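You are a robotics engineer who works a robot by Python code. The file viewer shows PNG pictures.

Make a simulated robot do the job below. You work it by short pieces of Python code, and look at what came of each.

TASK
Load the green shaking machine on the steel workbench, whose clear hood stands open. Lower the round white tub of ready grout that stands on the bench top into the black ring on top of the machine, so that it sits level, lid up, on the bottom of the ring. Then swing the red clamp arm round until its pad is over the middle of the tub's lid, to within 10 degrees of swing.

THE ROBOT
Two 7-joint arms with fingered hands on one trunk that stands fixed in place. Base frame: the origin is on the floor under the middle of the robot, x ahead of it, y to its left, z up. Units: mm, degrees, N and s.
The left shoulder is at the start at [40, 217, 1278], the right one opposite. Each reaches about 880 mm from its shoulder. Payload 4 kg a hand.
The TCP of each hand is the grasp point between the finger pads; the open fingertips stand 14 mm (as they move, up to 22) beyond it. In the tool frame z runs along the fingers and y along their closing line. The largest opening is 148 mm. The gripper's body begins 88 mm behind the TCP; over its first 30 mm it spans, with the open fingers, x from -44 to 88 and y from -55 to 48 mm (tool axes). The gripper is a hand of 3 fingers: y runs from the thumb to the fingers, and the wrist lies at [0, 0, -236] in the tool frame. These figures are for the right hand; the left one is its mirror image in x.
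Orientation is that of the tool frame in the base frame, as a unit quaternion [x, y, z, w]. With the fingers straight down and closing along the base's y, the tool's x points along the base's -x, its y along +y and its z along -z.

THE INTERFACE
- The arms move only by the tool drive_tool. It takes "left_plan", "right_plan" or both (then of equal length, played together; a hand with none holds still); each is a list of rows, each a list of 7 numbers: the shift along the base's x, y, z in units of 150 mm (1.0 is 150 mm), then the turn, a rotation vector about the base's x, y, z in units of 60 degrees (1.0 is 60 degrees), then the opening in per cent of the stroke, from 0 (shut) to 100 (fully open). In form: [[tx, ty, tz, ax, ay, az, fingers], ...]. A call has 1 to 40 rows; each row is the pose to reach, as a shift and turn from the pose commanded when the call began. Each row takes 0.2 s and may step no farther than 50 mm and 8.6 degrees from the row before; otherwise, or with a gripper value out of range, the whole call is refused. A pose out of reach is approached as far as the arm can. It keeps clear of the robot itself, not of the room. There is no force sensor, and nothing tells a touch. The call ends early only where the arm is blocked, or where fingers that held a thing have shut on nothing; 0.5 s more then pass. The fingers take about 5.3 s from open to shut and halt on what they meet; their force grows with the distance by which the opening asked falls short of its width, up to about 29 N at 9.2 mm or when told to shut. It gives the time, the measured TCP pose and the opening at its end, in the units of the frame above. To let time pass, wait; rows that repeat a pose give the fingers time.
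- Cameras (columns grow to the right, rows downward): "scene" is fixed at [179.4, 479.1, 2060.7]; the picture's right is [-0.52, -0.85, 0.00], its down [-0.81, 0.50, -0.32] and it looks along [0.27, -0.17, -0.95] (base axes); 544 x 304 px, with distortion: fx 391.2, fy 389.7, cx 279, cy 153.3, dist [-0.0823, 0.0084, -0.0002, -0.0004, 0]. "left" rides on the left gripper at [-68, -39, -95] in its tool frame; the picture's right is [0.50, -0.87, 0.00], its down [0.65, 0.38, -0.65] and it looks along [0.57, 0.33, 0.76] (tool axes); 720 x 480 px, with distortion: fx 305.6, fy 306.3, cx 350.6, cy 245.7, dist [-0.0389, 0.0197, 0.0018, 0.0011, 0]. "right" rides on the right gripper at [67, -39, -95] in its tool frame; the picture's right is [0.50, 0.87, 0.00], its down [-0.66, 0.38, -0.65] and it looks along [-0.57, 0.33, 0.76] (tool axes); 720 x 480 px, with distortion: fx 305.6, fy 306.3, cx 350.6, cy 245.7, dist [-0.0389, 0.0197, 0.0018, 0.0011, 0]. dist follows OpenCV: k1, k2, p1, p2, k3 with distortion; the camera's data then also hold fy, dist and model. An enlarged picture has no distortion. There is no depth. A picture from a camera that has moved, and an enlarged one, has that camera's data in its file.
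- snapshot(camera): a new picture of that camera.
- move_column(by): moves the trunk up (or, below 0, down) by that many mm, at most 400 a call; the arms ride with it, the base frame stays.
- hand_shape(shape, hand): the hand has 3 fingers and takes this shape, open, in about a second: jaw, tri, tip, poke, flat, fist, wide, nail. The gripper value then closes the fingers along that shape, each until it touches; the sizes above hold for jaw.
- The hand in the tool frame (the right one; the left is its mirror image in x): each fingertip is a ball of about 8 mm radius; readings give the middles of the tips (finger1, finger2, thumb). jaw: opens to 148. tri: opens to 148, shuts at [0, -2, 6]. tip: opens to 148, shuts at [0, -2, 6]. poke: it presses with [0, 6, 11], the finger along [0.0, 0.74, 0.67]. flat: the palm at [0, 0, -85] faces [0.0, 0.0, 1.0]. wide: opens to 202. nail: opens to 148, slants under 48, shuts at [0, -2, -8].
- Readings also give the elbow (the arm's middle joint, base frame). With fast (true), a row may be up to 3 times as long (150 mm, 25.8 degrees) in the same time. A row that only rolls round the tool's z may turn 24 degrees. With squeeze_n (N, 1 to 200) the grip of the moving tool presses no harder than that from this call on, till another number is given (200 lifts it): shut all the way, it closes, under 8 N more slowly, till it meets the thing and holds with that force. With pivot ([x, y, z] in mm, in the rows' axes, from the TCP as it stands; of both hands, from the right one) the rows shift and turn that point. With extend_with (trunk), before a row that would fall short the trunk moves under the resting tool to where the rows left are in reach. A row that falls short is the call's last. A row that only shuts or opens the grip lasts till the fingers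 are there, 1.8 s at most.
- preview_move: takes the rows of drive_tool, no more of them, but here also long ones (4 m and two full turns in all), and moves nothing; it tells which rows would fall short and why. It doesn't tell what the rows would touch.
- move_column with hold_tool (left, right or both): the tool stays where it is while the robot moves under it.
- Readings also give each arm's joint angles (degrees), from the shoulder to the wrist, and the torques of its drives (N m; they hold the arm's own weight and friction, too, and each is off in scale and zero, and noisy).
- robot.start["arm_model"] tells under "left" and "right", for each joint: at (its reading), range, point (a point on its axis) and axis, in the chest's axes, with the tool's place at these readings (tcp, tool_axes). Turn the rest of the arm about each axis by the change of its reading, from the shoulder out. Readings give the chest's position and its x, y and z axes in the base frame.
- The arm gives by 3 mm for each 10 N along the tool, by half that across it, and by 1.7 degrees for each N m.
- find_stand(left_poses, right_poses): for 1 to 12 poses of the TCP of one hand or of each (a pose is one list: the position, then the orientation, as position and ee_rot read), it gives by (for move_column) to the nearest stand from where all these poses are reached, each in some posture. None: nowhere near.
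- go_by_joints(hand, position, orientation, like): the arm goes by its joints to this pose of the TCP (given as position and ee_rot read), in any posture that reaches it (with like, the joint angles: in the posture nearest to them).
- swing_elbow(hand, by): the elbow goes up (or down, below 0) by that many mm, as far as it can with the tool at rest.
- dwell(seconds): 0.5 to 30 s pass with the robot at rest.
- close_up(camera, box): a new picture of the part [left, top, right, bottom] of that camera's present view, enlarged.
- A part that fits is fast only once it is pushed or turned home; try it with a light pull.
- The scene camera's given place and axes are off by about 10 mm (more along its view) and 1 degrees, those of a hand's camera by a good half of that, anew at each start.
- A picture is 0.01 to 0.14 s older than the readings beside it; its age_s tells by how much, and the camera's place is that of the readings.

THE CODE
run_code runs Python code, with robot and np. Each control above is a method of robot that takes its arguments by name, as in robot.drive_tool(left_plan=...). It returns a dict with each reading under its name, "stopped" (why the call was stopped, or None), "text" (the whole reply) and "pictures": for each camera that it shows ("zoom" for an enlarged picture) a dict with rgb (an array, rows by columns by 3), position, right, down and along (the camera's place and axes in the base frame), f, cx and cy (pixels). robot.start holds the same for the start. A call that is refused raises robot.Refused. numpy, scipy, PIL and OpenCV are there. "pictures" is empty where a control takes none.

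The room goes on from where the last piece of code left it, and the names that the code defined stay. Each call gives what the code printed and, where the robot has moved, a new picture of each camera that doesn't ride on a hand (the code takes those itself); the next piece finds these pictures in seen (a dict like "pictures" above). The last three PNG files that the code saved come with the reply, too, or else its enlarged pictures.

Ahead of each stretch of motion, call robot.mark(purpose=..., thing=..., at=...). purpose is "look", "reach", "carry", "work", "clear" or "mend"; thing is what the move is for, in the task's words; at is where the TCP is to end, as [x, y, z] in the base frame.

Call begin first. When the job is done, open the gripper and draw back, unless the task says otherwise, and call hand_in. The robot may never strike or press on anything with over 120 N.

Request:
begin()

```text
The code runs in /workdir/runs/start0.
time_s: 0.0
left_position: [354.5, 390.0, 1345.3]
left_ee_rot: [0.0, 1.0, 0.0, 0.0]
left_grip_width: 148.1
left_shape: jaw
left_fingertips: [[-71.1, 40.6, 5.3], [70.6, 41.2, 6.2], [-0.1, -81.9, 6.8]]
left_joint angles: [-1.9, 139.0, 14.7, 99.2, -75.7, 110.2, -108.5]
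left_joint torques: [6.91, 8.32, 4.03, -3.84, 0.11, 0.11, 0.05]
left_elbow: [77.2, 450.2, 1557.5]
right_position: [377.1, 73.1, 1387.9]
right_ee_rot: [0.0, 1.0, 0.0, -0.001]
right_grip_width: 148.0
right_shape: jaw
right_fingertips: [[71.1, 41.3, 6.0], [-70.8, 41.1, 5.8], [0.0, -82.6, 6.0]]
right_joint angles: [133.8, -0.4, -85.7, 71.5, -97.8, 133.4, 120.3]
right_joint torques: [10.52, 3.19, 4.35, -2.81, -0.29, 0.11, -0.09]
right_elbow: [300.9, -184.7, 1530.9]
trunk travel left (down, up): [-447.0, 58.0]
chest position: [4.2, 1.6, 1276.6]
chest axes: [[1.0, -0.0002, -0.0033], [0.0002, 1.0, -0.0019], [0.0033, 0.0019, 1.0]]
at 0 s; pictures: scene
```

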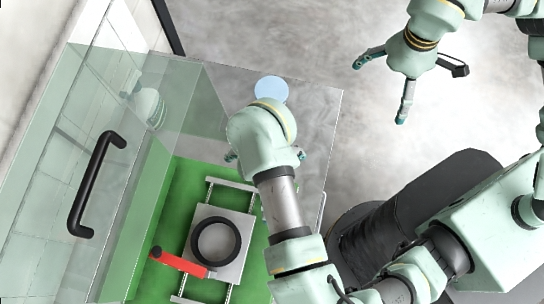

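```python
from PIL import Image
import json
print({k:(v if k not in('pictures',) else list(v.keys())) for k,v in robot.start.items() if k!='text'})
p=robot.start['pictures']['scene']
print({k:v for k,v in p.items() if k!='rgb'})
for c in ['left','right']:
    r=robot.snapshot(camera=c)
    pp=r['pictures'][c]
    print({k:v for k,v in pp.items() if k!='rgb'})
    Image.fromarray(pp['rgb']).save(c+'.png')
    globals()['p0'+c]=pp
Image.fromarray(p['rgb']).resize((1632,912),Image.LANCZOS).save('scene.png')
```

```text
{'stopped': None, 'time_s': 0.0, 'left_position': [354.5, 390.0, 1345.3], 'left_ee_rot': [0.0, 1.0, 0.0, 0.0], 'left_grip_width': 148.1, 'left_shape': 'jaw', 'left_fingertips': [[-71.1, 40.6, 5.3], [70.6, 41.2, 6.2], [-0.1, -81.9, 6.8]], 'left_joint angles': [-1.9, 139.0, 14.7, 99.2, -75.7, 110.2, -108.5], 'left_joint torques': [6.91, 8.32, 4.03, -3.84, 0.11, 0.11, 0.05], 'left_elbow': [77.2, 450.2, 1557.5], 'right_position': [377.1, 73.1, 1387.9], 'right_ee_rot': [0.0, 1.0, 0.0, -0.001], 'right_grip_width': 148.0, 'right_shape': 'jaw', 'right_fingertips': [[71.1, 41.3, 6.0], [-70.8, 41.1, 5.8], [0.0, -82.6, 6.0]], 'right_joint angles': [133.8, -0.4, -85.7, 71.5, -97.8, 133.4, 120.3], 'right_joint torques': [10.52, 3.19, 4.35, -2.81, -0.29, 0.11, -0.09], 'right_elbow': [300.9, -184.7, 1530.9], 'trunk travel left (down, up)': [-447.0, 58.0], 'chest position': [4.2, 1.6, 1276.6], 'chest axes': [[1.0, -0.0002, -0.0033], [0.0002, 1.0, -0.0019], [0.0033, 0.0019, 1.0]], 'pictures': ['scene', 'right', 'left'], 'arm_model': {'left': {'at': [-1.91, 139.01, 14.72, 99.25, -75.74, 110.24, -108.53], 'range': [[-66.0, 170.0], [-23.0, 147.0], [-147.0, 147.0], [2.0, 144.0], [-164.0, 164.0], [-164.0, 164.0], [-172.0, 172.0]], 'point': [[35.7, 144.0, 1.2], [35.7, 214.2, 1.3],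 [38.2, 285.9, 84.2], [73.2, 447.4, 281.5], [163.5, 439.7, 305.8], [344.0, 384.0, 308.5], [344.3, 384.2, 253.5]], 'axis': [[0.0, -1.0, -0.0019], [0.9996, 0.0001, -0.0299], [-0.0226, -0.6545, -0.7558], [0.2349, 0.7313, -0.6403], [-0.9555, 0.2947, -0.014], [-0.278, 0.8196, 0.501], [-0.0059, -0.003, 1.0]], 'slides': [False, False, False, False, False, False, False], 'tcp': [345.4, 384.7, 72.8], 'tool_axes': [[-1.0, 0.0001, -0.0059], [0.0001, 1.0, 0.003], [0.0059, 0.003, -1.0]]}, 'right': {'at': [133.77, -0.44, -85.65, 71.48, -97.79, 133.41, 120.28], 'range': [[-66.0, 170.0], [-23.0, 147.0], [-147.0, 147.0], [2.0, 144.0], [-164.0, 164.0], [-164.0, 164.0], [-172.0, 172.0]], 'point': [[35.7, -148.8, 0.7], [35.7, -219.0, 0.5], [114.6, -218.3, 76.6], [296.9, -186.7, 255.6], [333.4, -111.8, 298.8], [366.2, 67.2, 349.6], [366.5, 67.3, 294.6]], 'axis': [[0.0, -1.0, -0.0019], [0.6941, 0.0014, -0.7198], [0.7198, 0.0063, 0.6941], [-0.6917, -0.0772, 0.718], [0.1735, 0.9474, 0.269], [-0.4334, 0.7494, -0.5005], [0.0058, 0.0029, -1.0]], 'slides': [False, False, False, False, False, False, False], 'tcp': [367.5, 67.8, 113.9], 'tool_axes': [[-1.0, 0.0004, -0.0058], [0.0004, 1.0, 0.0029], [0.0058, 0.0029, -1.0]]}}}
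{'position': array([ 179.4,  479.1, 2060.7]), 'right': array([-0.5245, -0.8514,  0.    ]), 'down': array([-0.8076,  0.4975, -0.3168]), 'along': array([ 0.2697, -0.1662, -0.9485]), 'f': 391.2, 'cx': 279.0, 'cy': 153.3, 'fy': 389.7, 'dist': array([-0.0823,  0.0084, -0.0002, -0.0004,  0.    ]), 'model': 'radial', 'age_s': 0.056}
{'position': array([ 421.1,  351.1, 1440.1]), 'right': array([-0.5006, -0.8657,  0.0009]), 'down': array([-0.6544,  0.3791,  0.6542]), 'along': array([-0.5667,  0.327 , -0.7563]), 'f': 305.6, 'cx': 350.6, 'cy': 245.7, 'fy': 306.3, 'dist': array([-0.0389,  0.0197,  0.0018,  0.0011,  0.    ]), 'model': 'radial', 'age_s': 0.042}
{'position': array([ 309.6,   33.9, 1482.1]), 'right': array([-4.993e-01,  8.664e-01, -1.000e-04]), 'down': array([0.6561, 0.3781, 0.6531]), 'along': array([ 0.5659,  0.326 , -0.7572]), 'f': 305.6, 'cx': 350.6, 'cy': 245.7, 'fy': 306.3, 'dist': array([-0.0389,  0.0197,  0.0018,  0.0011,  0.    ]), 'model': 'radial', 'age_s': 0.035}
at 0 s; pictures: left.png, right.png, scene.png
```

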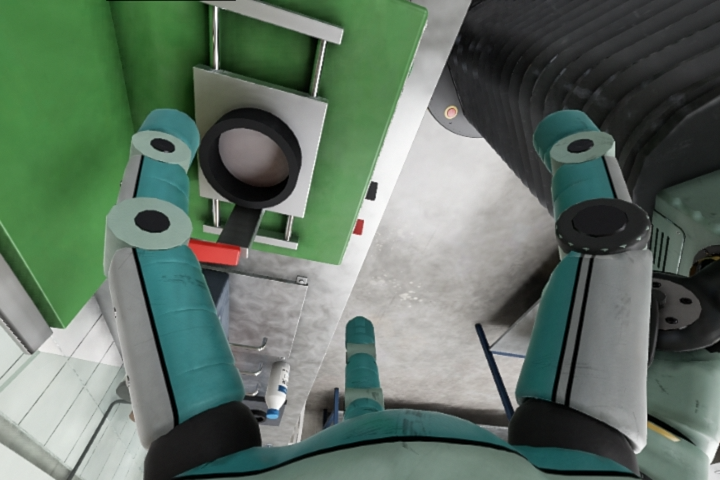

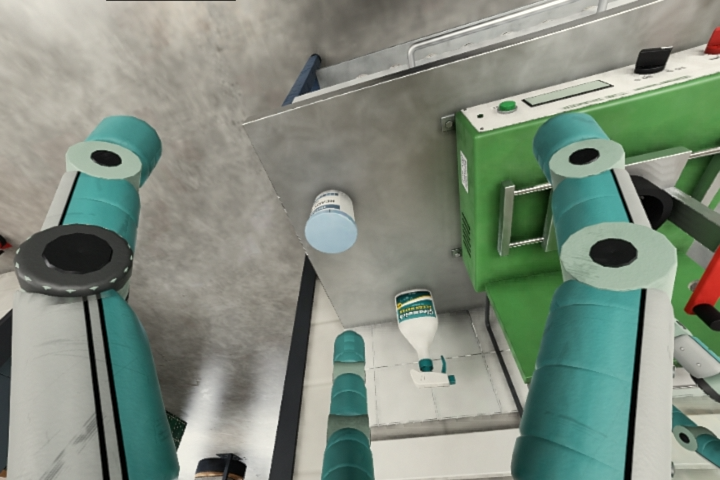

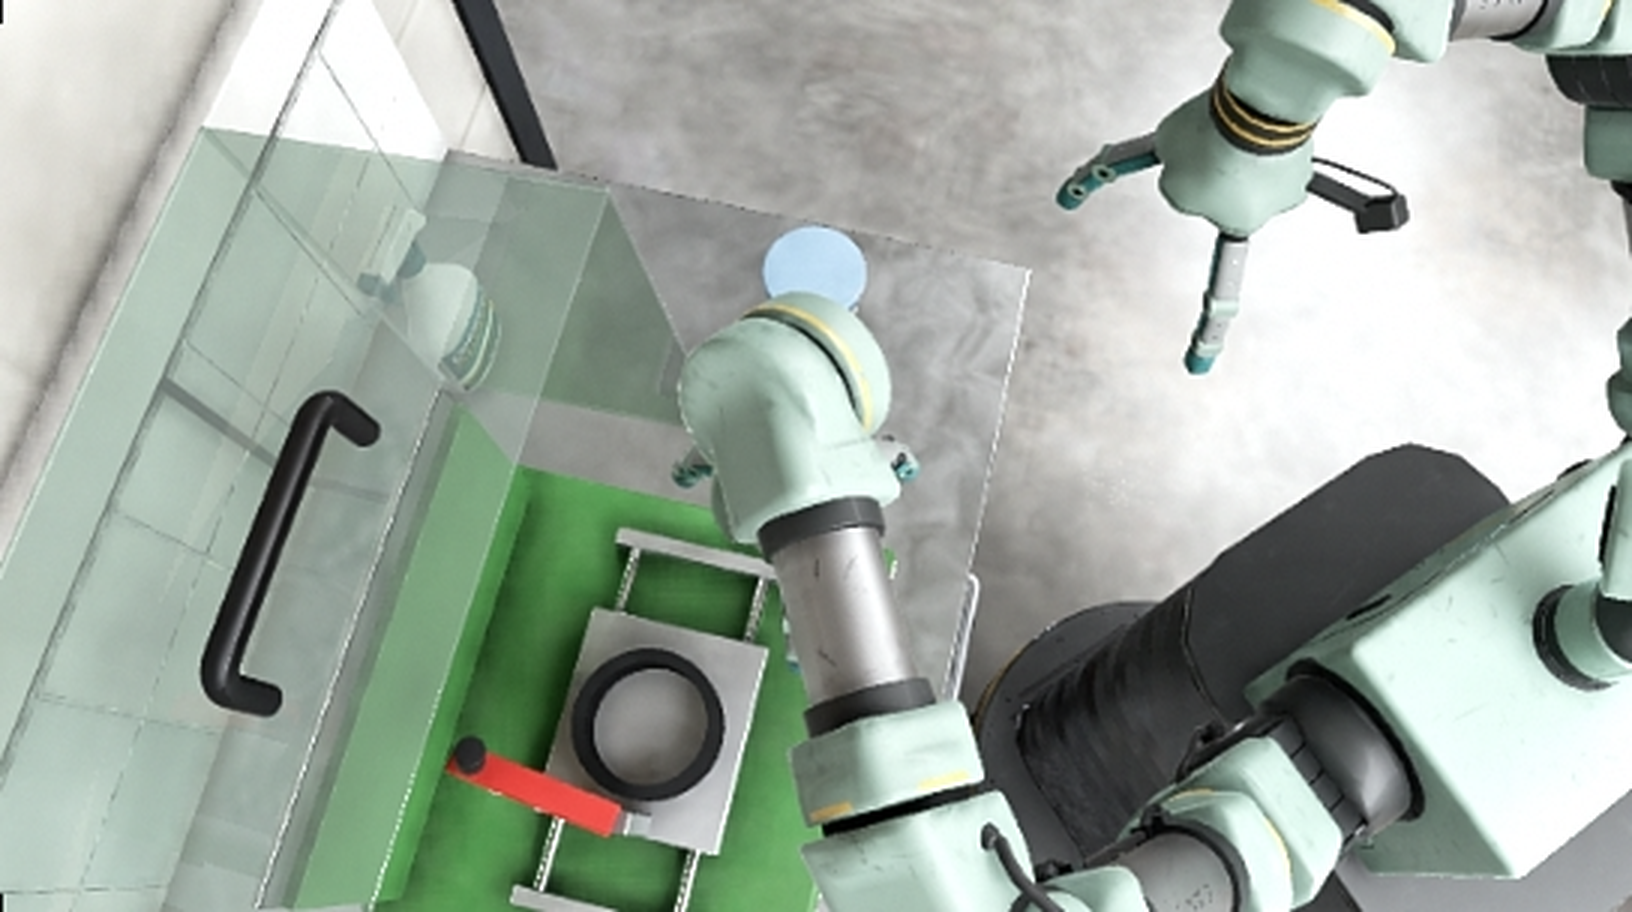

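```python
import cv2
from scipy.spatial.transform import Rotation as R
def ray(p,u,v):
    K=np.array([[p['f'],0,p['cx']],[0,p.get('fy',p['f']),p['cy']],[0,0,1]])
    d=np.array(p['dist'],float) if p.get('dist') is not None else np.zeros(5)
    n=cv2.undistortPointsIter(np.array([[[u,v]]],float),K,d,None,None,(3,50,1e-9))[0,0]
    r=np.array(p['right'])*n[0]+np.array(p['down'])*n[1]+np.array(p['along'])
    return np.array(p['position'],float), r/np.linalg.norm(r)
def atz(p,u,v,z):
    o,r=ray(p,u,v); return o+r*(z-o[2])/r[2]
def proj(p,X):
    X=np.atleast_2d(X).astype(float)-np.array(p['position'])
    c=np.stack([X@p['right'],X@p['down'],X@p['along']],1)
    K=np.array([[p['f'],0,p['cx']],[0,p.get('fy',p['f']),p['cy']],[0,0,1]])
    d=np.array(p['dist'],float) if p.get('dist') is not None else np.zeros(5)
    return cv2.projectPoints(c,np.zeros(3),np.zeros(3),K,d)[0][:,0]
def tri(*obs):
    A=np.zeros((3,3));b=np.zeros(3);rs=[]
    for p,u,v in obs:
        o,r=ray(p,u,v);M=np.eye(3)-np.outer(r,r);A+=M;b+=M@o;rs.append((o,M))
    X=np.linalg.solve(A,b)
    return X,[float(np.linalg.norm(M@(X-o))) for o,M in rs]
def zoom(cam,box,name):
    r=robot.close_up(camera=cam,box=box); z=r['pictures']['zoom']
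    Image.fromarray(z['rgb']).save(name+'.png'); print(name,z['rgb'].shape,{k:v for k,v in z.items() if k!='rgb'}); return z
ps=p
zs1=zoom('scene',[135,170,295,304],'zs1')
zl1=zoom('left',[150,50,390,290],'zl1')
zr1=zoom('right',[280,170,380,270],'zr1')
```

```text
zs1 (307, 544, 3) {'position': array([ 179.4,  479.1, 2060.7]), 'right': array([-0.5245, -0.8514,  0.    ]), 'down': array([-0.8076,  0.4975, -0.3168]), 'along': array([ 0.2697, -0.1662, -0.9485]), 'f': 869.4, 'cx': 417.8, 'cy': -37.3, 'age_s': 0.056}
zl1 (482, 720, 3) {'position': array([ 421.1,  351.1, 1440.1]), 'right': array([-0.5006, -0.8657,  0.0009]), 'down': array([-0.6544,  0.3791,  0.6542]), 'along': array([-0.5667,  0.327 , -0.7563]), 'f': 601.4, 'cx': 523.0, 'cy': 394.2, 'age_s': 0.042}
zr1 (482, 720, 3) {'position': array([ 309.6,   33.9, 1482.1]), 'right': array([-4.993e-01,  8.664e-01, -1.000e-04]), 'down': array([0.6561, 0.3781, 0.6531]), 'along': array([ 0.5659,  0.326 , -0.7572]), 'f': 1468.4, 'cx': 459.7, 'cy': 365.4, 'age_s': 0.035}
at 0 s; pictures: zs1.png, zl1.png, zr1.png
```

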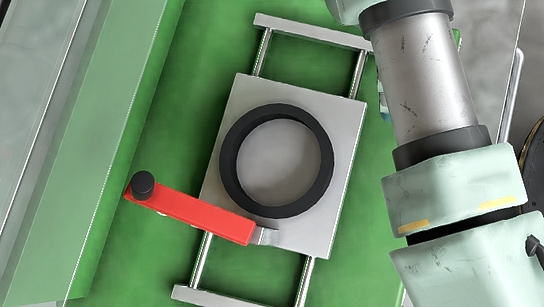

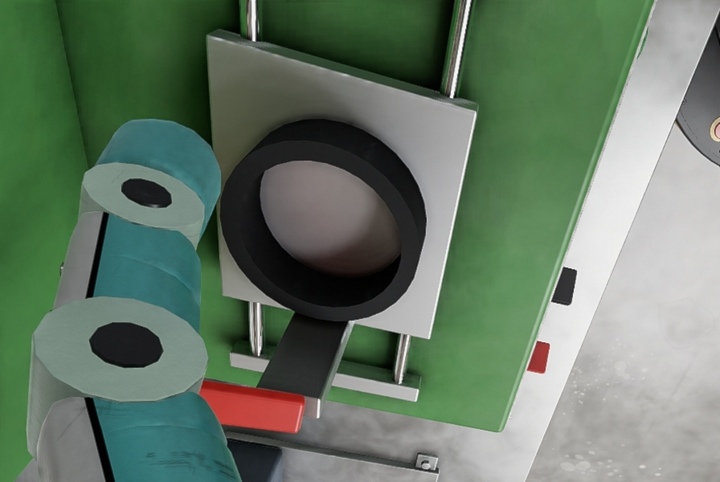

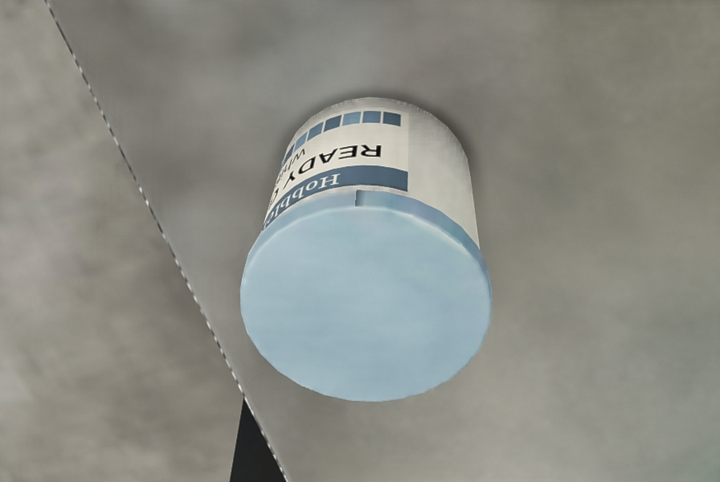

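```python
zs2=zoom('scene',[240,65,304,115],'zs2')
zs3=zoom('scene',[140,210,250,290],'zs3')
zr2=zoom('right',[540,100,720,400],'zr2')
print(tri((ps,815/3-.33,272/3-.33),(zr1,365,303)))
print(tri((zs1,276,160),(zl1,321,230)))
print('plate corners')
print(tri((zs1,236,73),(zl1,208,35)))
print(tri((zs1,366,102),(zl1,474,110)))
print(tri((zs1,329,259),(zl1,430,338)))
print('bench corner',tri((ps,1030/3-.33,270/3-.33),(p0right,243,124)))
```

```text
zs2 (307, 544, 3) {'position': array([ 179.4,  479.1, 2060.7]), 'right': array([-0.5245, -0.8514,  0.    ]), 'down': array([-0.8076,  0.4975, -0.3168]), 'along': array([ 0.2697, -0.1662, -0.9485]), 'f': 2371.7, 'cx': 314.5, 'cy': 540.1, 'age_s': 0.056}
zs3 (307, 544, 3) {'position': array([ 179.4,  479.1, 2060.7]), 'right': array([-0.5245, -0.8514,  0.    ]), 'down': array([-0.8076,  0.4975, -0.3168]), 'along': array([ 0.2697, -0.1662, -0.9485]), 'f': 1447.3, 'cx': 588.1, 'cy': -211.3, 'age_s': 0.056}
zr2 (482, 720, 3) {'position': array([ 309.6,   33.9, 1482.1]), 'right': array([-4.993e-01,  8.664e-01, -1.000e-04]), 'down': array([0.6561, 0.3781, 0.6531]), 'along': array([ 0.5659,  0.326 , -0.7572]), 'f': 483.8, 'cx': 125.8, 'cy': 235.4, 'age_s': 0.035}
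(array([679.0756877 , 199.33750211, 971.72705223]), [1.1232538331968593, 1.1232538331966542])
(array([ 340.13249069,  557.15468653, 1074.83869082]), [7.002358459744558, 7.002358459744735])
plate corners
(array([ 459.47714454,  553.17215244, 1031.70737632]), [8.686753056050822, 8.686753056050783])
(array([ 347.35973495,  436.47904271, 1056.77195485]), [7.9909317774913085, 7.990931777491258])
(array([ 221.01476261,  559.79338905, 1050.5058363 ]), [7.089265908597323, 7.089265908597491])
bench corner (array([612.28645221, -51.2823799 , 835.80652178]), [1.2489382693520223, 1.2489382693519517])
at 0 s; pictures: zs2.png, zs3.png, zr2.png
```

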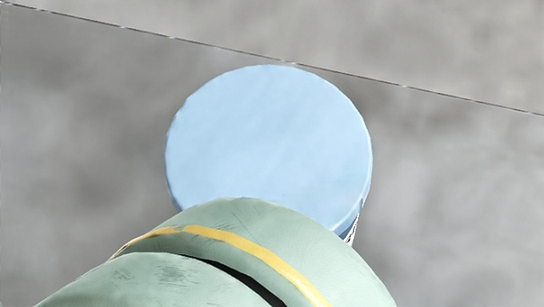

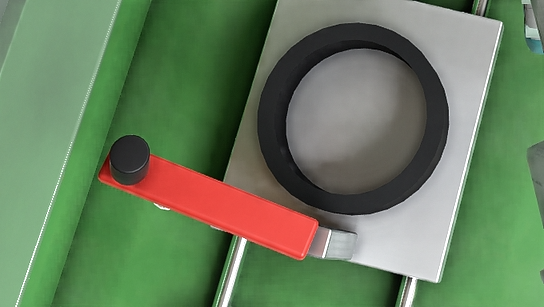

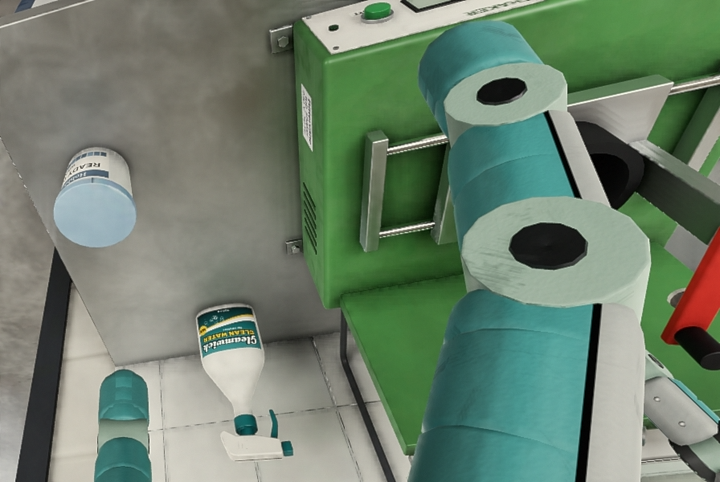

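```python
def mosaic(cam,scale=3,nx=4,ny=4):
    base=robot.snapshot(camera=cam)['pictures'][cam]
    H,W=base['rgb'].shape[:2]
    f=base['f']*scale; mx=int(W*0.04*scale); my=int(H*0.04*scale)
    cx=base['cx']*scale+mx; cy=base['cy']*scale+my
    Wo,Ho=W*scale+2*mx,H*scale+2*my
    out=np.zeros((Ho,Wo,3),np.uint8)
    for i in range(nx):
        for j in range(ny):
            box=[max(0,int(i*W/nx)-6),max(0,int(j*H/ny)-4),min(W,int((i+1)*W/nx)+6),min(H,int((j+1)*H/ny)+4)]
            z=robot.close_up(camera=cam,box=box)['pictures']['zoom']
            s=f/z['f']
            M=np.array([[s,0,cx-s*z['cx']],[0,s,cy-s*z['cy']]])
            w=cv2.warpAffine(z['rgb'],M,(Wo,Ho),flags=cv2.INTER_CUBIC)
            m=cv2.warpAffine(np.ones(z['rgb'].shape[:2],np.uint8),M,(Wo,Ho),flags=cv2.INTER_NEAREST)
            m=cv2.erode(m,np.ones((5,5),np.uint8))>0
            out[m]=w[m]
    return dict(rgb=out,position=base['position'],right=base['right'],down=base['down'],along=base['along'],f=f,cx=cx,cy=cy)
import time
t=time.time()
ms0=mosaic('scene',3); Image.fromarray(ms0['rgb']).save('ms0.png')
ml0=mosaic('left',2,3,3); Image.fromarray(ml0['rgb']).save('ml0.png')
mr0=mosaic('right',2,3,3); Image.fromarray(mr0['rgb']).save('mr0.png')
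print(time.time()-t, ms0['rgb'].shape, ml0['rgb'].shape)
```

```text
34.859193563461304 (984, 1762, 3) (1036, 1554, 3)
at 0 s; pictures: ms0.png, ml0.png, mr0.png
```

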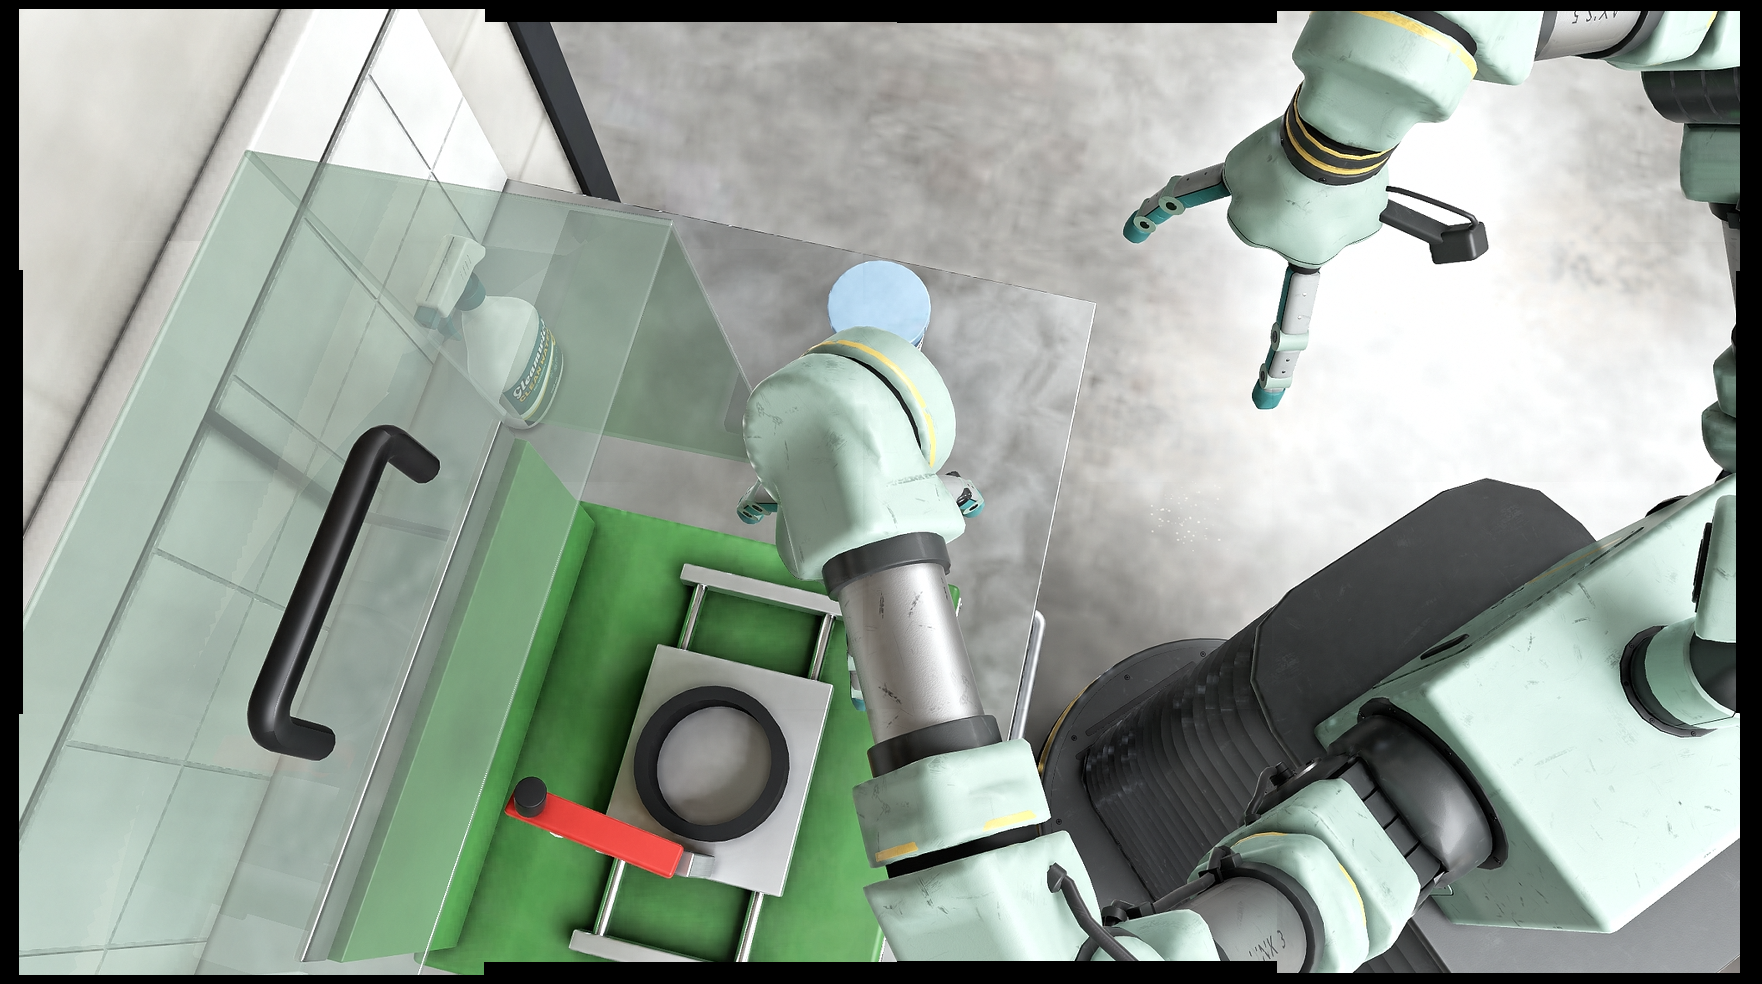

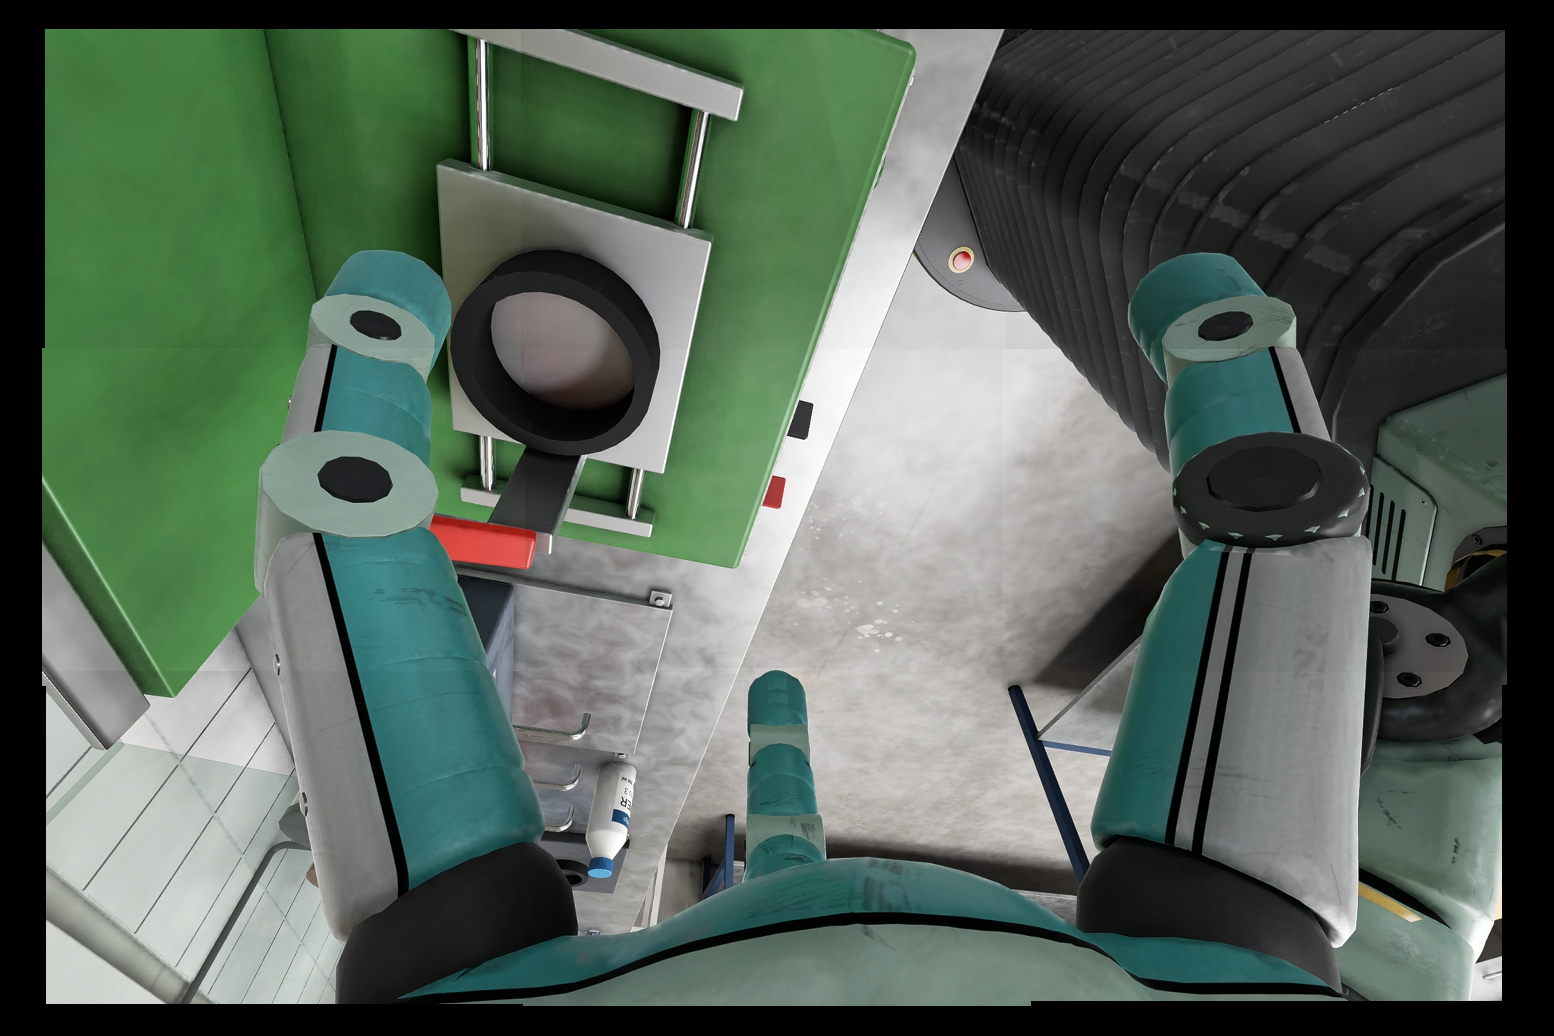

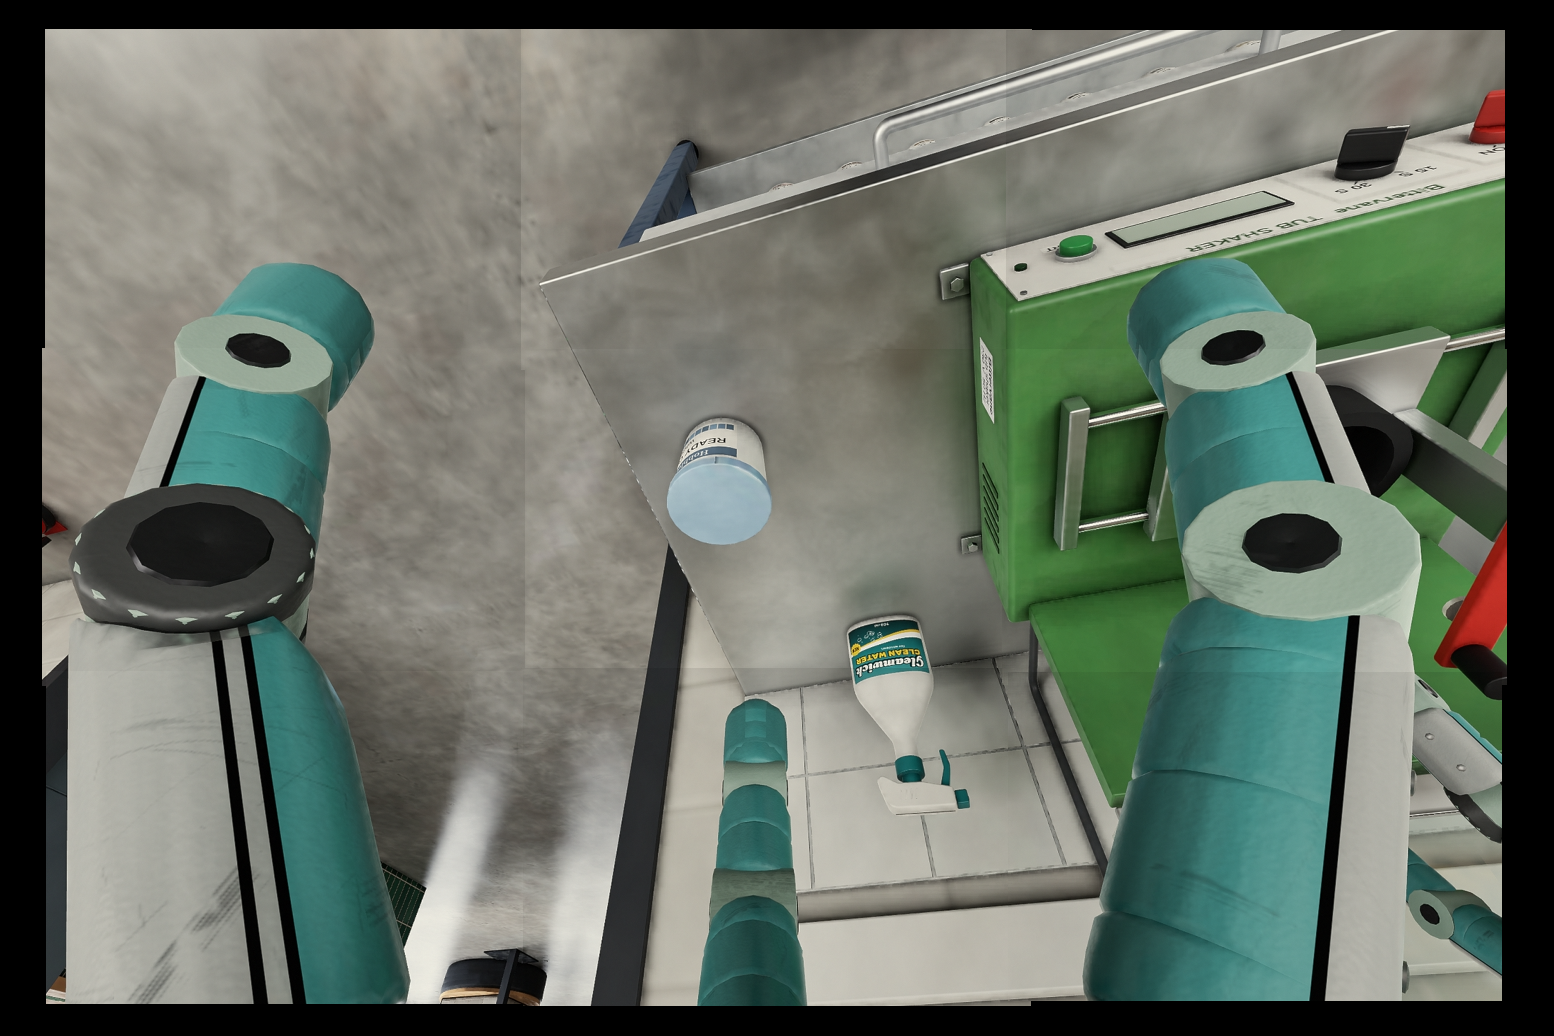

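```python
from scipy.optimize import least_squares
np.set_printoptions(precision=1,suppress=True,linewidth=160)
S=robot.start
def toolpose(r,h): return np.array(r[h+'_position'],float),R.from_quat(r[h+'_ee_rot']).as_matrix()
views={'s0':(ms0,'scene',np.eye(3)),'l0':(ml0,'left',toolpose(S,'left')[1]),'r0':(mr0,'right',toolpose(S,'right')[1])}
obs={
'pBR':{'s0':(659,645),'l0':(438,165),'r0':(1156,541)},
'pFR':{'s0':(833,685),'l0':(711,240)},
'pFL':{'s0':(782,896),'l0':(664,472),'r0':(1449,338)},
'rbBR':{'s0':(684,564),'r0':(1062,549)},
'rbBL':{'s0':(680,579),'r0':(1076,547)},
'rbFR':{'l0':(742,90),'r0':(1071,411)},
'rbFL':{'l0':(738,121),'r0':(1089,407)},
'lbBR':{'s0':(573,930),'l0':(461,488)},
'lbBL':{'s0':(569,948),'l0':(461,500)},
'benchF':{'s0':(1096,303),'r0':(541,286)},
'benchB':{'s0':(507,179),'r0':(746,696)},
'lid':{'s0':(879,305),'r0':(719,502)},
'bwBase':{'s0':(594,519),'r0':(1032,605)},
'bwTR':{'s0':(527,441),'r0':(1115,806)},
'bwTL':{'s0':(345,961),'l0':(174,696)},
'hingeL':{'s0':(303,960),'l0':(108,748)},
}
known=[]
for h,px in (('right',[(1267,396),(1136,231),None]),('left',[(750,511),None,(972,505)])):
    P,Q=toolpose(S,h)
    for t,u in zip(S[h+'_fingertips'],px):
        if u: known.append(('s0',P+Q@np.array(t),u,3.0))
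samez=[['pBR','pFR','pFL'],['rbBR','rbBL','rbFR','rbFL','lbBR','lbBL'],['benchF','benchB'],['bwTR','bwTL']]
cams=['scene','left','right']
def corr(p,c,Q):
    dR=R.from_rotvec(Q@np.radians(c[3:6])).as_matrix()
    q=dict(p); q['position']=np.array(p['position'])+Q@c[:3]
    for k in('right','down','along'): q[k]=dR@np.array(p[k])
    return q
def pj(p,X):
    X=np.asarray(X)-p['position']; z=X@p['along']
    return np.stack([p['cx']+p['f']*(X@p['right'])/z,p['cy']+p['f']*(X@p['down'])/z],-1)
def BA(extra=None,x_extra=[]):
    names=list(obs)
    X0=[tri(*[(views[v][0],*u) for v,u in obs[n].items()])[0] for n in names]
    x0=np.r_[np.zeros(18),np.ravel(X0),x_extra]
    def unpack(x):
        C={c:x[6*i:6*i+6] for i,c in enumerate(cams)}
        V={k:corr(p,C[c],Q) for k,(p,c,Q) in views.items()}
        X={n:x[18+3*i:21+3*i] for i,n in enumerate(names)}
        return C,V,X,x[18+3*len(names):]
    def res(x):
        C,V,X,e=unpack(x); r=[]
        for c in cams:
            s=1 if c=='scene' else .55
            r+=list(C[c][:3]/(8*s))+list(C[c][3:]/(.7*s))
        for n in names:
            for v,u in obs[n].items(): r+=list((pj(V[v],X[n])-u)/1.5)
        for v,P,u,s in known: r+=list((pj(V[v],P)-u)/s)
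        for g in samez:
            z=np.array([X[n][2] for n in g]); r+=list((z-z.mean())/.5)
        if extra: r+=list(extra(V,X,e))
        return np.array(r)
    s=least_squares(res,x0,loss='soft_l1')
    C,V,X,e=unpack(s.x)
    print('cost',s.cost); 
    for c in cams: print(c,np.round(C[c],2).tolist())
    for n in names: print(n,X[n],[np.round(pj(V[v],X[n])-u,1).tolist() for v,u in obs[n].items()])
    for v,P,u,s_ in known: print('known',pj(V[v],P)-u)
    return C,V,X,e
C,V,X,_=BA()
for h,v in(('left','l0'),('right','r0')):
    P,Q=toolpose(S,h)
    print(h,[pj(V[v],P+Q@np.array(t)) for t in S[h+'_fingertips']],[pj(views[v][0],P+Q@np.array(t)) for t in S[h+'_fingertips']])
```

```text
cost 17.737746868997906
scene [1.72, -3.28, 10.35, -0.49, 0.48, -0.15]
left [-5.59, -0.8, -6.61, 0.01, -0.15, -0.19]
right [2.01, -0.3, 2.91, 0.29, -0.15, 0.17]
pBR [ 456.3  541.7 1051.7] [[0.1, -0.0], [-0.0, 1.0], [-2.2, 0.4]]
pFR [ 346.5  429.5 1051.7] [[0.3, -0.6], [-0.2, 0.4]]
pFL [ 220.1  554.6 1051.7] [[-1.0, -0.7], [0.1, 0.6], [-0.2, -0.9]]
rbBR [ 512.3  487.9 1040.9] [[0.7, 0.4], [-0.0, 1.4]]
rbBL [ 502.6  497.4 1040.8] [[0.5, -0.4], [0.7, 0.7]]
rbFR [ 400.3  375.6 1040.9] [[0.1, -0.3], [0.5, 0.1]]
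rbFL [ 389.6  384.8 1041. ] [[-0.3, -0.8], [1.0, -0.9]]
lbBR [ 286.4  714.2 1041. ] [[0.1, 0.9], [-0.0, -1.3]]
lbBL [ 276.6  723.6 1041. ] [[-0.9, 0.2], [1.0, -0.7]]
benchF [585.9 -46.4 894.4] [[-0.2, -0.8], [0.4, -0.6]]
benchB [1071.8  444.4  894.3] [[0.1, -0.2], [0.3, -0.1]]
lid [666.1 188.1 987.7] [[0.1, 1.4], [-0.9, 0.8]]
bwBase [ 596.7  540.  1025.5] [[0.4, 3.2], [-1.5, 2.3]]
bwTR [ 597.1  541.  1238. ] [[-0.5, -0.9], [0.4, -7.1]]
bwTL [ 329.   804.2 1237.8] [[-0.4, -0.8], [0.3, 1.0]]
hingeL [ 336.2  812.8 1271.4] [[0.8, 0.8], [-0.7, -0.3]]
known [ 0.3 -0.2]
known [ 2.8 -1.7]
known [ 0.5 -0.4]
known [-5.  1.]
left [array([365.7, 309.9]), array([761.2, 704.8]), array([1164.5,  310.1])] [array([319.5, 293.4]), array([755.7, 712.7]), array([1186.6,  290.6])]
right [array([1201.5,  319.7]), array([761.1, 730.8]), array([319.5, 318.4])] [array([1195.7,  301.5]), array([760. , 718.2]), array([322.1, 299.6])]
at 0 s; pictures: none, as the robot has not moved
```

```python
def fitc(P):
    P=np.array(P)[:,:2]; A=np.c_[2*P,np.ones(len(P))]; s=np.linalg.lstsq(A,(P**2).sum(1),rcond=None)[0]
    r=np.sqrt(s[2]+s[0]**2+s[1]**2); return s[:2],2*r,np.std(np.linalg.norm(P-s[:2],axis=1))
QL=toolpose(S,'left')[1];QR=toolpose(S,'right')[1]
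cs3=corr(zs3,C['scene'],np.eye(3)); cl1=corr(zl1,C['left'],QL); cr1=corr(zr1,C['right'],QR); cs2=corr(zs2,C['scene'],np.eye(3));cr2=corr(zr2,C['right'],QR)
ro_s=[(257,122),(266,162),(295,197),(347,215),(400,200),(272,72),(310,35)]
ro_l=[(220,212),(232,258),(265,297),(305,317),(335,321),(380,310),(412,280),(421,245),(228,181)]
ri_l=[(242,215),(256,262),(290,293),(333,304),(375,293),(400,262),(401,235),(380,195),(345,170),(305,160),(268,168)]
for z in(1080,1085,1090,1095,1100):
    print(z,fitc([atz(cs3,*u,z) for u in ro_s]),fitc([atz(cl1,*u,z) for u in ro_l]),fitc([atz(cl1,*u,z) for u in ri_l]))
rb_l=[(260,190),(268,225),(295,258),(330,274),(355,276),(385,268)]
print('ring bottom',fitc([atz(cl1,*u,1052) for u in rb_l]))
lid_r=[(240,297),(252,345),(290,383),(330,397),(370,402),(420,393),(465,364),(490,315)]
lid_s=[(164,152),(176,113),(205,82),(265,64),(320,77),(358,110),(370,150),(360,192),(335,223),(175,197)]
for z in (980,988,996): print(z,fitc([atz(cr1,*u,z) for u in lid_r]),fitc([atz(cs2,*u,z) for u in lid_s]))
tb=[(286,150),(305,122),(335,103),(370,97),(410,103),(445,123),(466,155)]
print('tub base',fitc([atz(cr1,*u,894.4) for u in tb]))
# arm
print('arm end top corners', tri((V['s0'],684,847),(V['l0'],535,540)), tri((V['s0'],672,878),(V['l0'],530,569)))
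print('knob top',tri((cs3,130,154),(cr2,712,358)))
print('arm tip', tri((cs3,110,150),(cr2,665,337)))
print('post base',[atz(cs3,*u,1052) for u in[(357,235),(352,261)]], atz(V['r0'],1413,409,1052))
print('post top',tri((V['s0'],695,854),(V['l0'],551,535)),tri((V['s0'],690,876),(V['l0'],550,553)))
```

```text
1080 (array([339.9, 549.2]), np.float64(126.5863051096028), np.float64(0.3030602632876155)) (array([334.9, 556.6]), np.float64(127.68620970950666), np.float64(1.1205449962840142)) (array([335.9, 554.7]), np.float64(102.49851484446997), np.float64(0.6779194587493113))
1085 (array([339.1, 548.8]), np.float64(125.94766029310641), np.float64(0.30153128378177674)) (array([336.2, 553.8]), np.float64(125.94524211323763), np.float64(1.1052666625224512)) (array([337.1, 551.9]), np.float64(101.1009747857914), np.float64(0.668676206770479))
1090 (array([338.3, 548.5]), np.float64(125.30901547660974), np.float64(0.30000230427589286)) (array([337.4, 551. ]), np.float64(124.20427451696526), np.float64(1.0899883287608678)) (array([338.4, 549.1]), np.float64(99.70343472711335), np.float64(0.6594329547916912))
1095 (array([337.5, 548.1]), np.float64(124.67037066011747), np.float64(0.2984733247700625)) (array([338.7, 548.2]), np.float64(122.46330692067137), np.float64(1.0747099949993288)) (array([339.6, 546.3]), np.float64(98.30589466841691), np.float64(0.6501897028129029))
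1100 (array([336.7, 547.7]), np.float64(124.03172584361747), np.float64(0.29694434526419466)) (array([339.9, 545.4]), np.float64(120.72233932440518), np.float64(1.0594316612377412)) (array([340.8, 543.5]), np.float64(96.90835460973972), np.float64(0.6409464508340867))
ring bottom (array([339.2, 548.4]), np.float64(101.13626120790641), np.float64(0.36845553243597906))
980 (array([675.8, 192.8]), np.float64(108.57410643811788), np.float64(0.5694933791499179)) (array([671.4, 185.6]), np.float64(104.9611009302061), np.float64(0.39751551081132147))
988 (array([669.9, 190.3]), np.float64(106.8341051772853), np.float64(0.5603667169073526)) (array([667.8, 187.8]), np.float64(104.19148844849465), np.float64(0.3946007843451773))
996 (array([664. , 187.7]), np.float64(105.0941039164589), np.float64(0.5512400546647278)) (array([664.2, 189.9]), np.float64(103.42187596678768), np.float64(0.39168605787904365))
tub base (array([665.4, 189. ]), np.float64(89.29767086975956), np.float64(0.16214059887654222))
arm end top corners (array([ 281.6,  588.6, 1172.6]), [0.2815384250666563, 0.281538425066595]) (array([ 266.8,  605.8, 1175.6]), [0.4155800390643083, 0.41558003906456037])
knob top (array([ 364.3,  655.5, 1225.5]), [0.2561873960775301, 0.25618739607739405])
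arm tip (array([ 380.2,  672.8, 1186.4]), [1.0887045729923668, 1.08870457299242])
post base [array([ 274.5,  586.6, 1052. ]), array([ 261.7,  597.4, 1052. ])] [ 263.4  596.4 1052. ]
post top (array([ 274.3,  585.5, 1162.6]), [0.015412533349081452, 0.015412533349187851]) (array([ 262.9,  596.3, 1162.6]), [0.3550079045335298, 0.35500790453342745])
at 0 s; pictures: none, as the robot has not moved
```

```python
zs4=zoom('scene',[143,238,223,284],'zs4')
zr3=zoom('right',[640,250,720,340],'zr3')
zl2=zoom('left',[180,200,280,270],'zl2')
```

```text
zs4 (307, 544, 3) {'position': array([ 179.4,  479.1, 2060.7]), 'right': array([-0.5, -0.9,  0. ]), 'down': array([-0.8,  0.5, -0.3]), 'along': array([ 0.3, -0.2, -0.9]), 'f': 2491.1, 'cx': 892.6, 'cy': -544.9, 'age_s': 0.056}
zr3 (482, 720, 3) {'position': array([ 309.6,   33.9, 1482.1]), 'right': array([-0.5,  0.9, -0. ]), 'down': array([0.7, 0.4, 0.7]), 'along': array([ 0.6,  0.3, -0.8]), 'f': 1609.5, 'cx': -1256.3, 'cy': -18.7, 'age_s': 0.035}
zl2 (482, 720, 3) {'position': array([ 421.1,  351.1, 1440.1]), 'right': array([-0.5, -0.9,  0. ]), 'down': array([-0.7,  0.4,  0.7]), 'along': array([-0.6,  0.3, -0.8]), 'f': 2081.9, 'cx': 1190.1, 'cy': 316.0, 'age_s': 0.042}
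at 0 s; pictures: zs4.png, zr3.png, zl2.png
```

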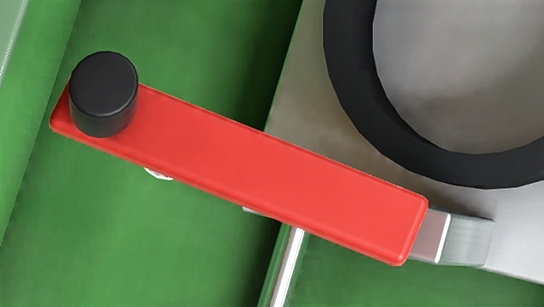

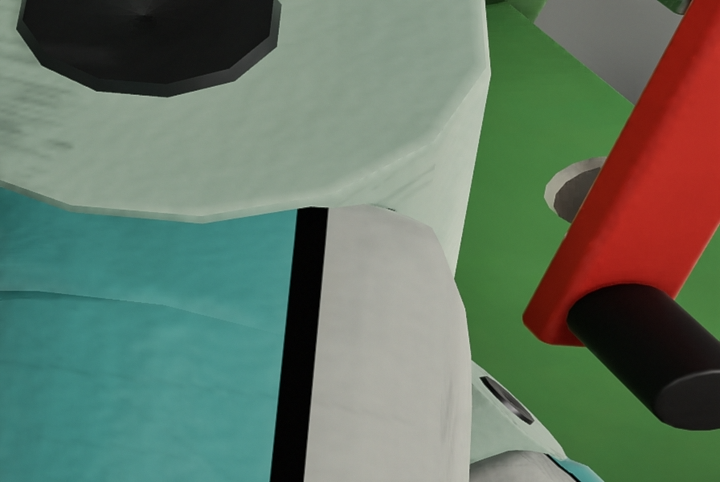

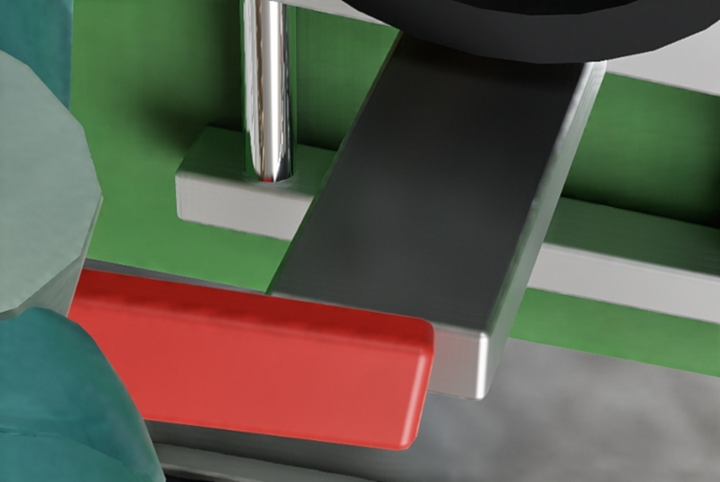

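```python
cs4=corr(zs4,C['scene'],np.eye(3)); cr3=corr(zr3,C['right'],QR); cl2=corr(zl2,C['left'],QL)
O=(X['pBR']+X['pFL'])/2; 
vv=X['rbBR']-X['rbFR']+X['pBR']-X['pFR']; uu=X['lbBR']-X['rbBL']
print(np.degrees(np.arctan2(vv[1],vv[0])),np.degrees(np.arctan2(uu[1],uu[0])),O)
a=np.radians(45.2); ev=np.array([np.cos(a),np.sin(a),0]); eu=np.array([-np.sin(a),np.cos(a),0])
def M(P): P=np.array(P); return np.array([(P-O)@eu,(P-O)@ev,P[2]])
def B(u,v,z): return np.r_[(O+u*eu+v*ev)[:2],z]
def T(n,*o):
    P,e=tri(*o); print(n,P,'uvz',M(P),np.round(e,1)); return P
T('grey',(cs4,243,209),(cr3,535,25))
T('knobtop',(cs4,103,82),(cr3,700,400))
T('armrootR',(cs4,427,198),(cl2,430,340))
T('armrootL',(cs4,402,265),(cl2,410,448))
T('postR',(cs4,448,213),(cl2,486,335))
T('postL',(cs4,438,263),(cl2,481,398))
T('pad',(cs4,150,175),(cr3,545,195))
print('post back R',M(atz(cl2,270,295,1162.6)))
for z in(1175,1178,1181):
    print(z,'arm top',[M(atz(cs4,*u,z)) for u in[(427,198),(402,265),(50,127),(140,84)]], M(atz(cr3,540,343,z)),M(atz(cr3,622,315,z)))
for z in(1100,1120,1140,1150,1160): print(z,'pad',M(atz(cr3,545,197,z)),M(atz(cr3,600,157,z)),M(atz(cs4,157,179,z)),'grey',M(atz(cr3,535,25,z)),M(atz(cs4,243,209,z)),M(atz(cl2,85,260,z)))
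for n in X: print(n,M(X[n]))
```

```text
45.346512719333 134.93595641259947 [ 338.2  548.1 1051.7]
grey [ 322.3  654.5 1121.5] uvz [  86.3   64.3 1121.5] [1.6 1.6]
knobtop [ 364.7  654.9 1228.5] uvz [  56.4   94.5 1228.5] [0.1 0.1]
armrootR [ 282.8  589.1 1170.1] uvz [  68.2  -10.  1170.1] [0.7 0.7]
armrootL [ 267.5  606.3 1175.2] uvz [  91.1   -8.6 1175.2] [0.6 0.6]
postR [ 275.1  585.9 1162.9] uvz [  71.4  -17.7 1162.9] [1.1 1.1]
postL [ 262.9  597.4 1162.4] uvz [  88.1  -18.1 1162.4] [0.4 0.4]
pad [ 349.1  670.6 1156.6] uvz [  78.6   94.6 1156.6] [6.1 6.1]
post back R [  71.8   19.  1162.6]
1175 arm top [array([  68.1,  -10.1, 1175. ]), array([  91.1,   -8. , 1175. ]), array([  74.8,  123.6, 1175. ]), array([  54. ,   97.9, 1175. ])] [  79.8  150.2 1175. ] [  97.4  140.6 1175. ]
1178 arm top [array([  68.1,  -10.6, 1178. ]), array([  91. ,   -8.5, 1178. ]), array([  74.8,  122.7, 1178. ]), array([  54. ,   97.1, 1178. ])] [  75.7  144.9 1178. ] [  93.1  135.4 1178. ]
1181 arm top [array([  68. ,  -11.1, 1181. ]), array([  90.9,   -9. , 1181. ]), array([  74.7,  121.7, 1181. ]), array([  54. ,   96.2, 1181. ])] [  71.5  139.6 1181. ] [  88.8  130.2 1181. ]
1100 pad [ 149.3  187.2 1100. ] [ 158.4  168.6 1100. ] [  84.9  102.6 1100. ] grey [ 111.2   93.  1100. ] [  87.9   68.1 1100. ] [ 132.2   78.5 1100. ]
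1120 pad [ 123.5  156.9 1120. ] [ 132.1  139.3 1120. ] [  84.4   97.1 1120. ] grey [  87.4   67.7 1120. ] [  87.4   63.4 1120. ] [ 112.9   69.5 1120. ]
1140 pad [  97.6  126.7 1140. ] [ 105.8  110.  1140. ] [  83.9   91.7 1140. ] grey [  63.5   42.4 1140. ] [  86.8   58.6 1140. ] [  93.6   60.5 1140. ]
1150 pad [  84.7  111.5 1150. ] [  92.6   95.4 1150. ] [  83.6   89.  1150. ] grey [  51.6   29.8 1150. ] [  86.5   56.3 1150. ] [  84.   56. 1150.]
1160 pad [  71.8   96.4 1160. ] [  79.4   80.8 1160. ] [  83.4   86.2 1160. ] grey [  39.7   17.1 1160. ] [  86.2   53.9 1160. ] [  74.4   51.4 1160. ]
pBR [ -88.4   78.6 1051.7]
pFR [ -89.5  -78.3 1051.7]
pFL [  88.4  -78.6 1051.7]
rbBR [-166.    79.9 1040.9]
rbBL [-152.4   79.9 1040.8]
rbFR [-165.6  -78.7 1040.9]
rbFL [-151.6  -79.6 1041. ]
lbBR [ 153.8   81.3 1041. ]
lbBL [ 167.4   81.1 1041. ]
benchF [-594.7 -247.3  894.4]
benchB [-593.7  443.3  894.3]
lid [-486.3  -24.4  987.7]
bwBase [-189.1  176.3 1025.5]
bwTR [-188.7  177.3 1238. ]
bwTL [ 186.9  175.2 1237.8]
hingeL [ 187.9  186.4 1271.4]
at 0 s; pictures: none, as the robot has not moved
```

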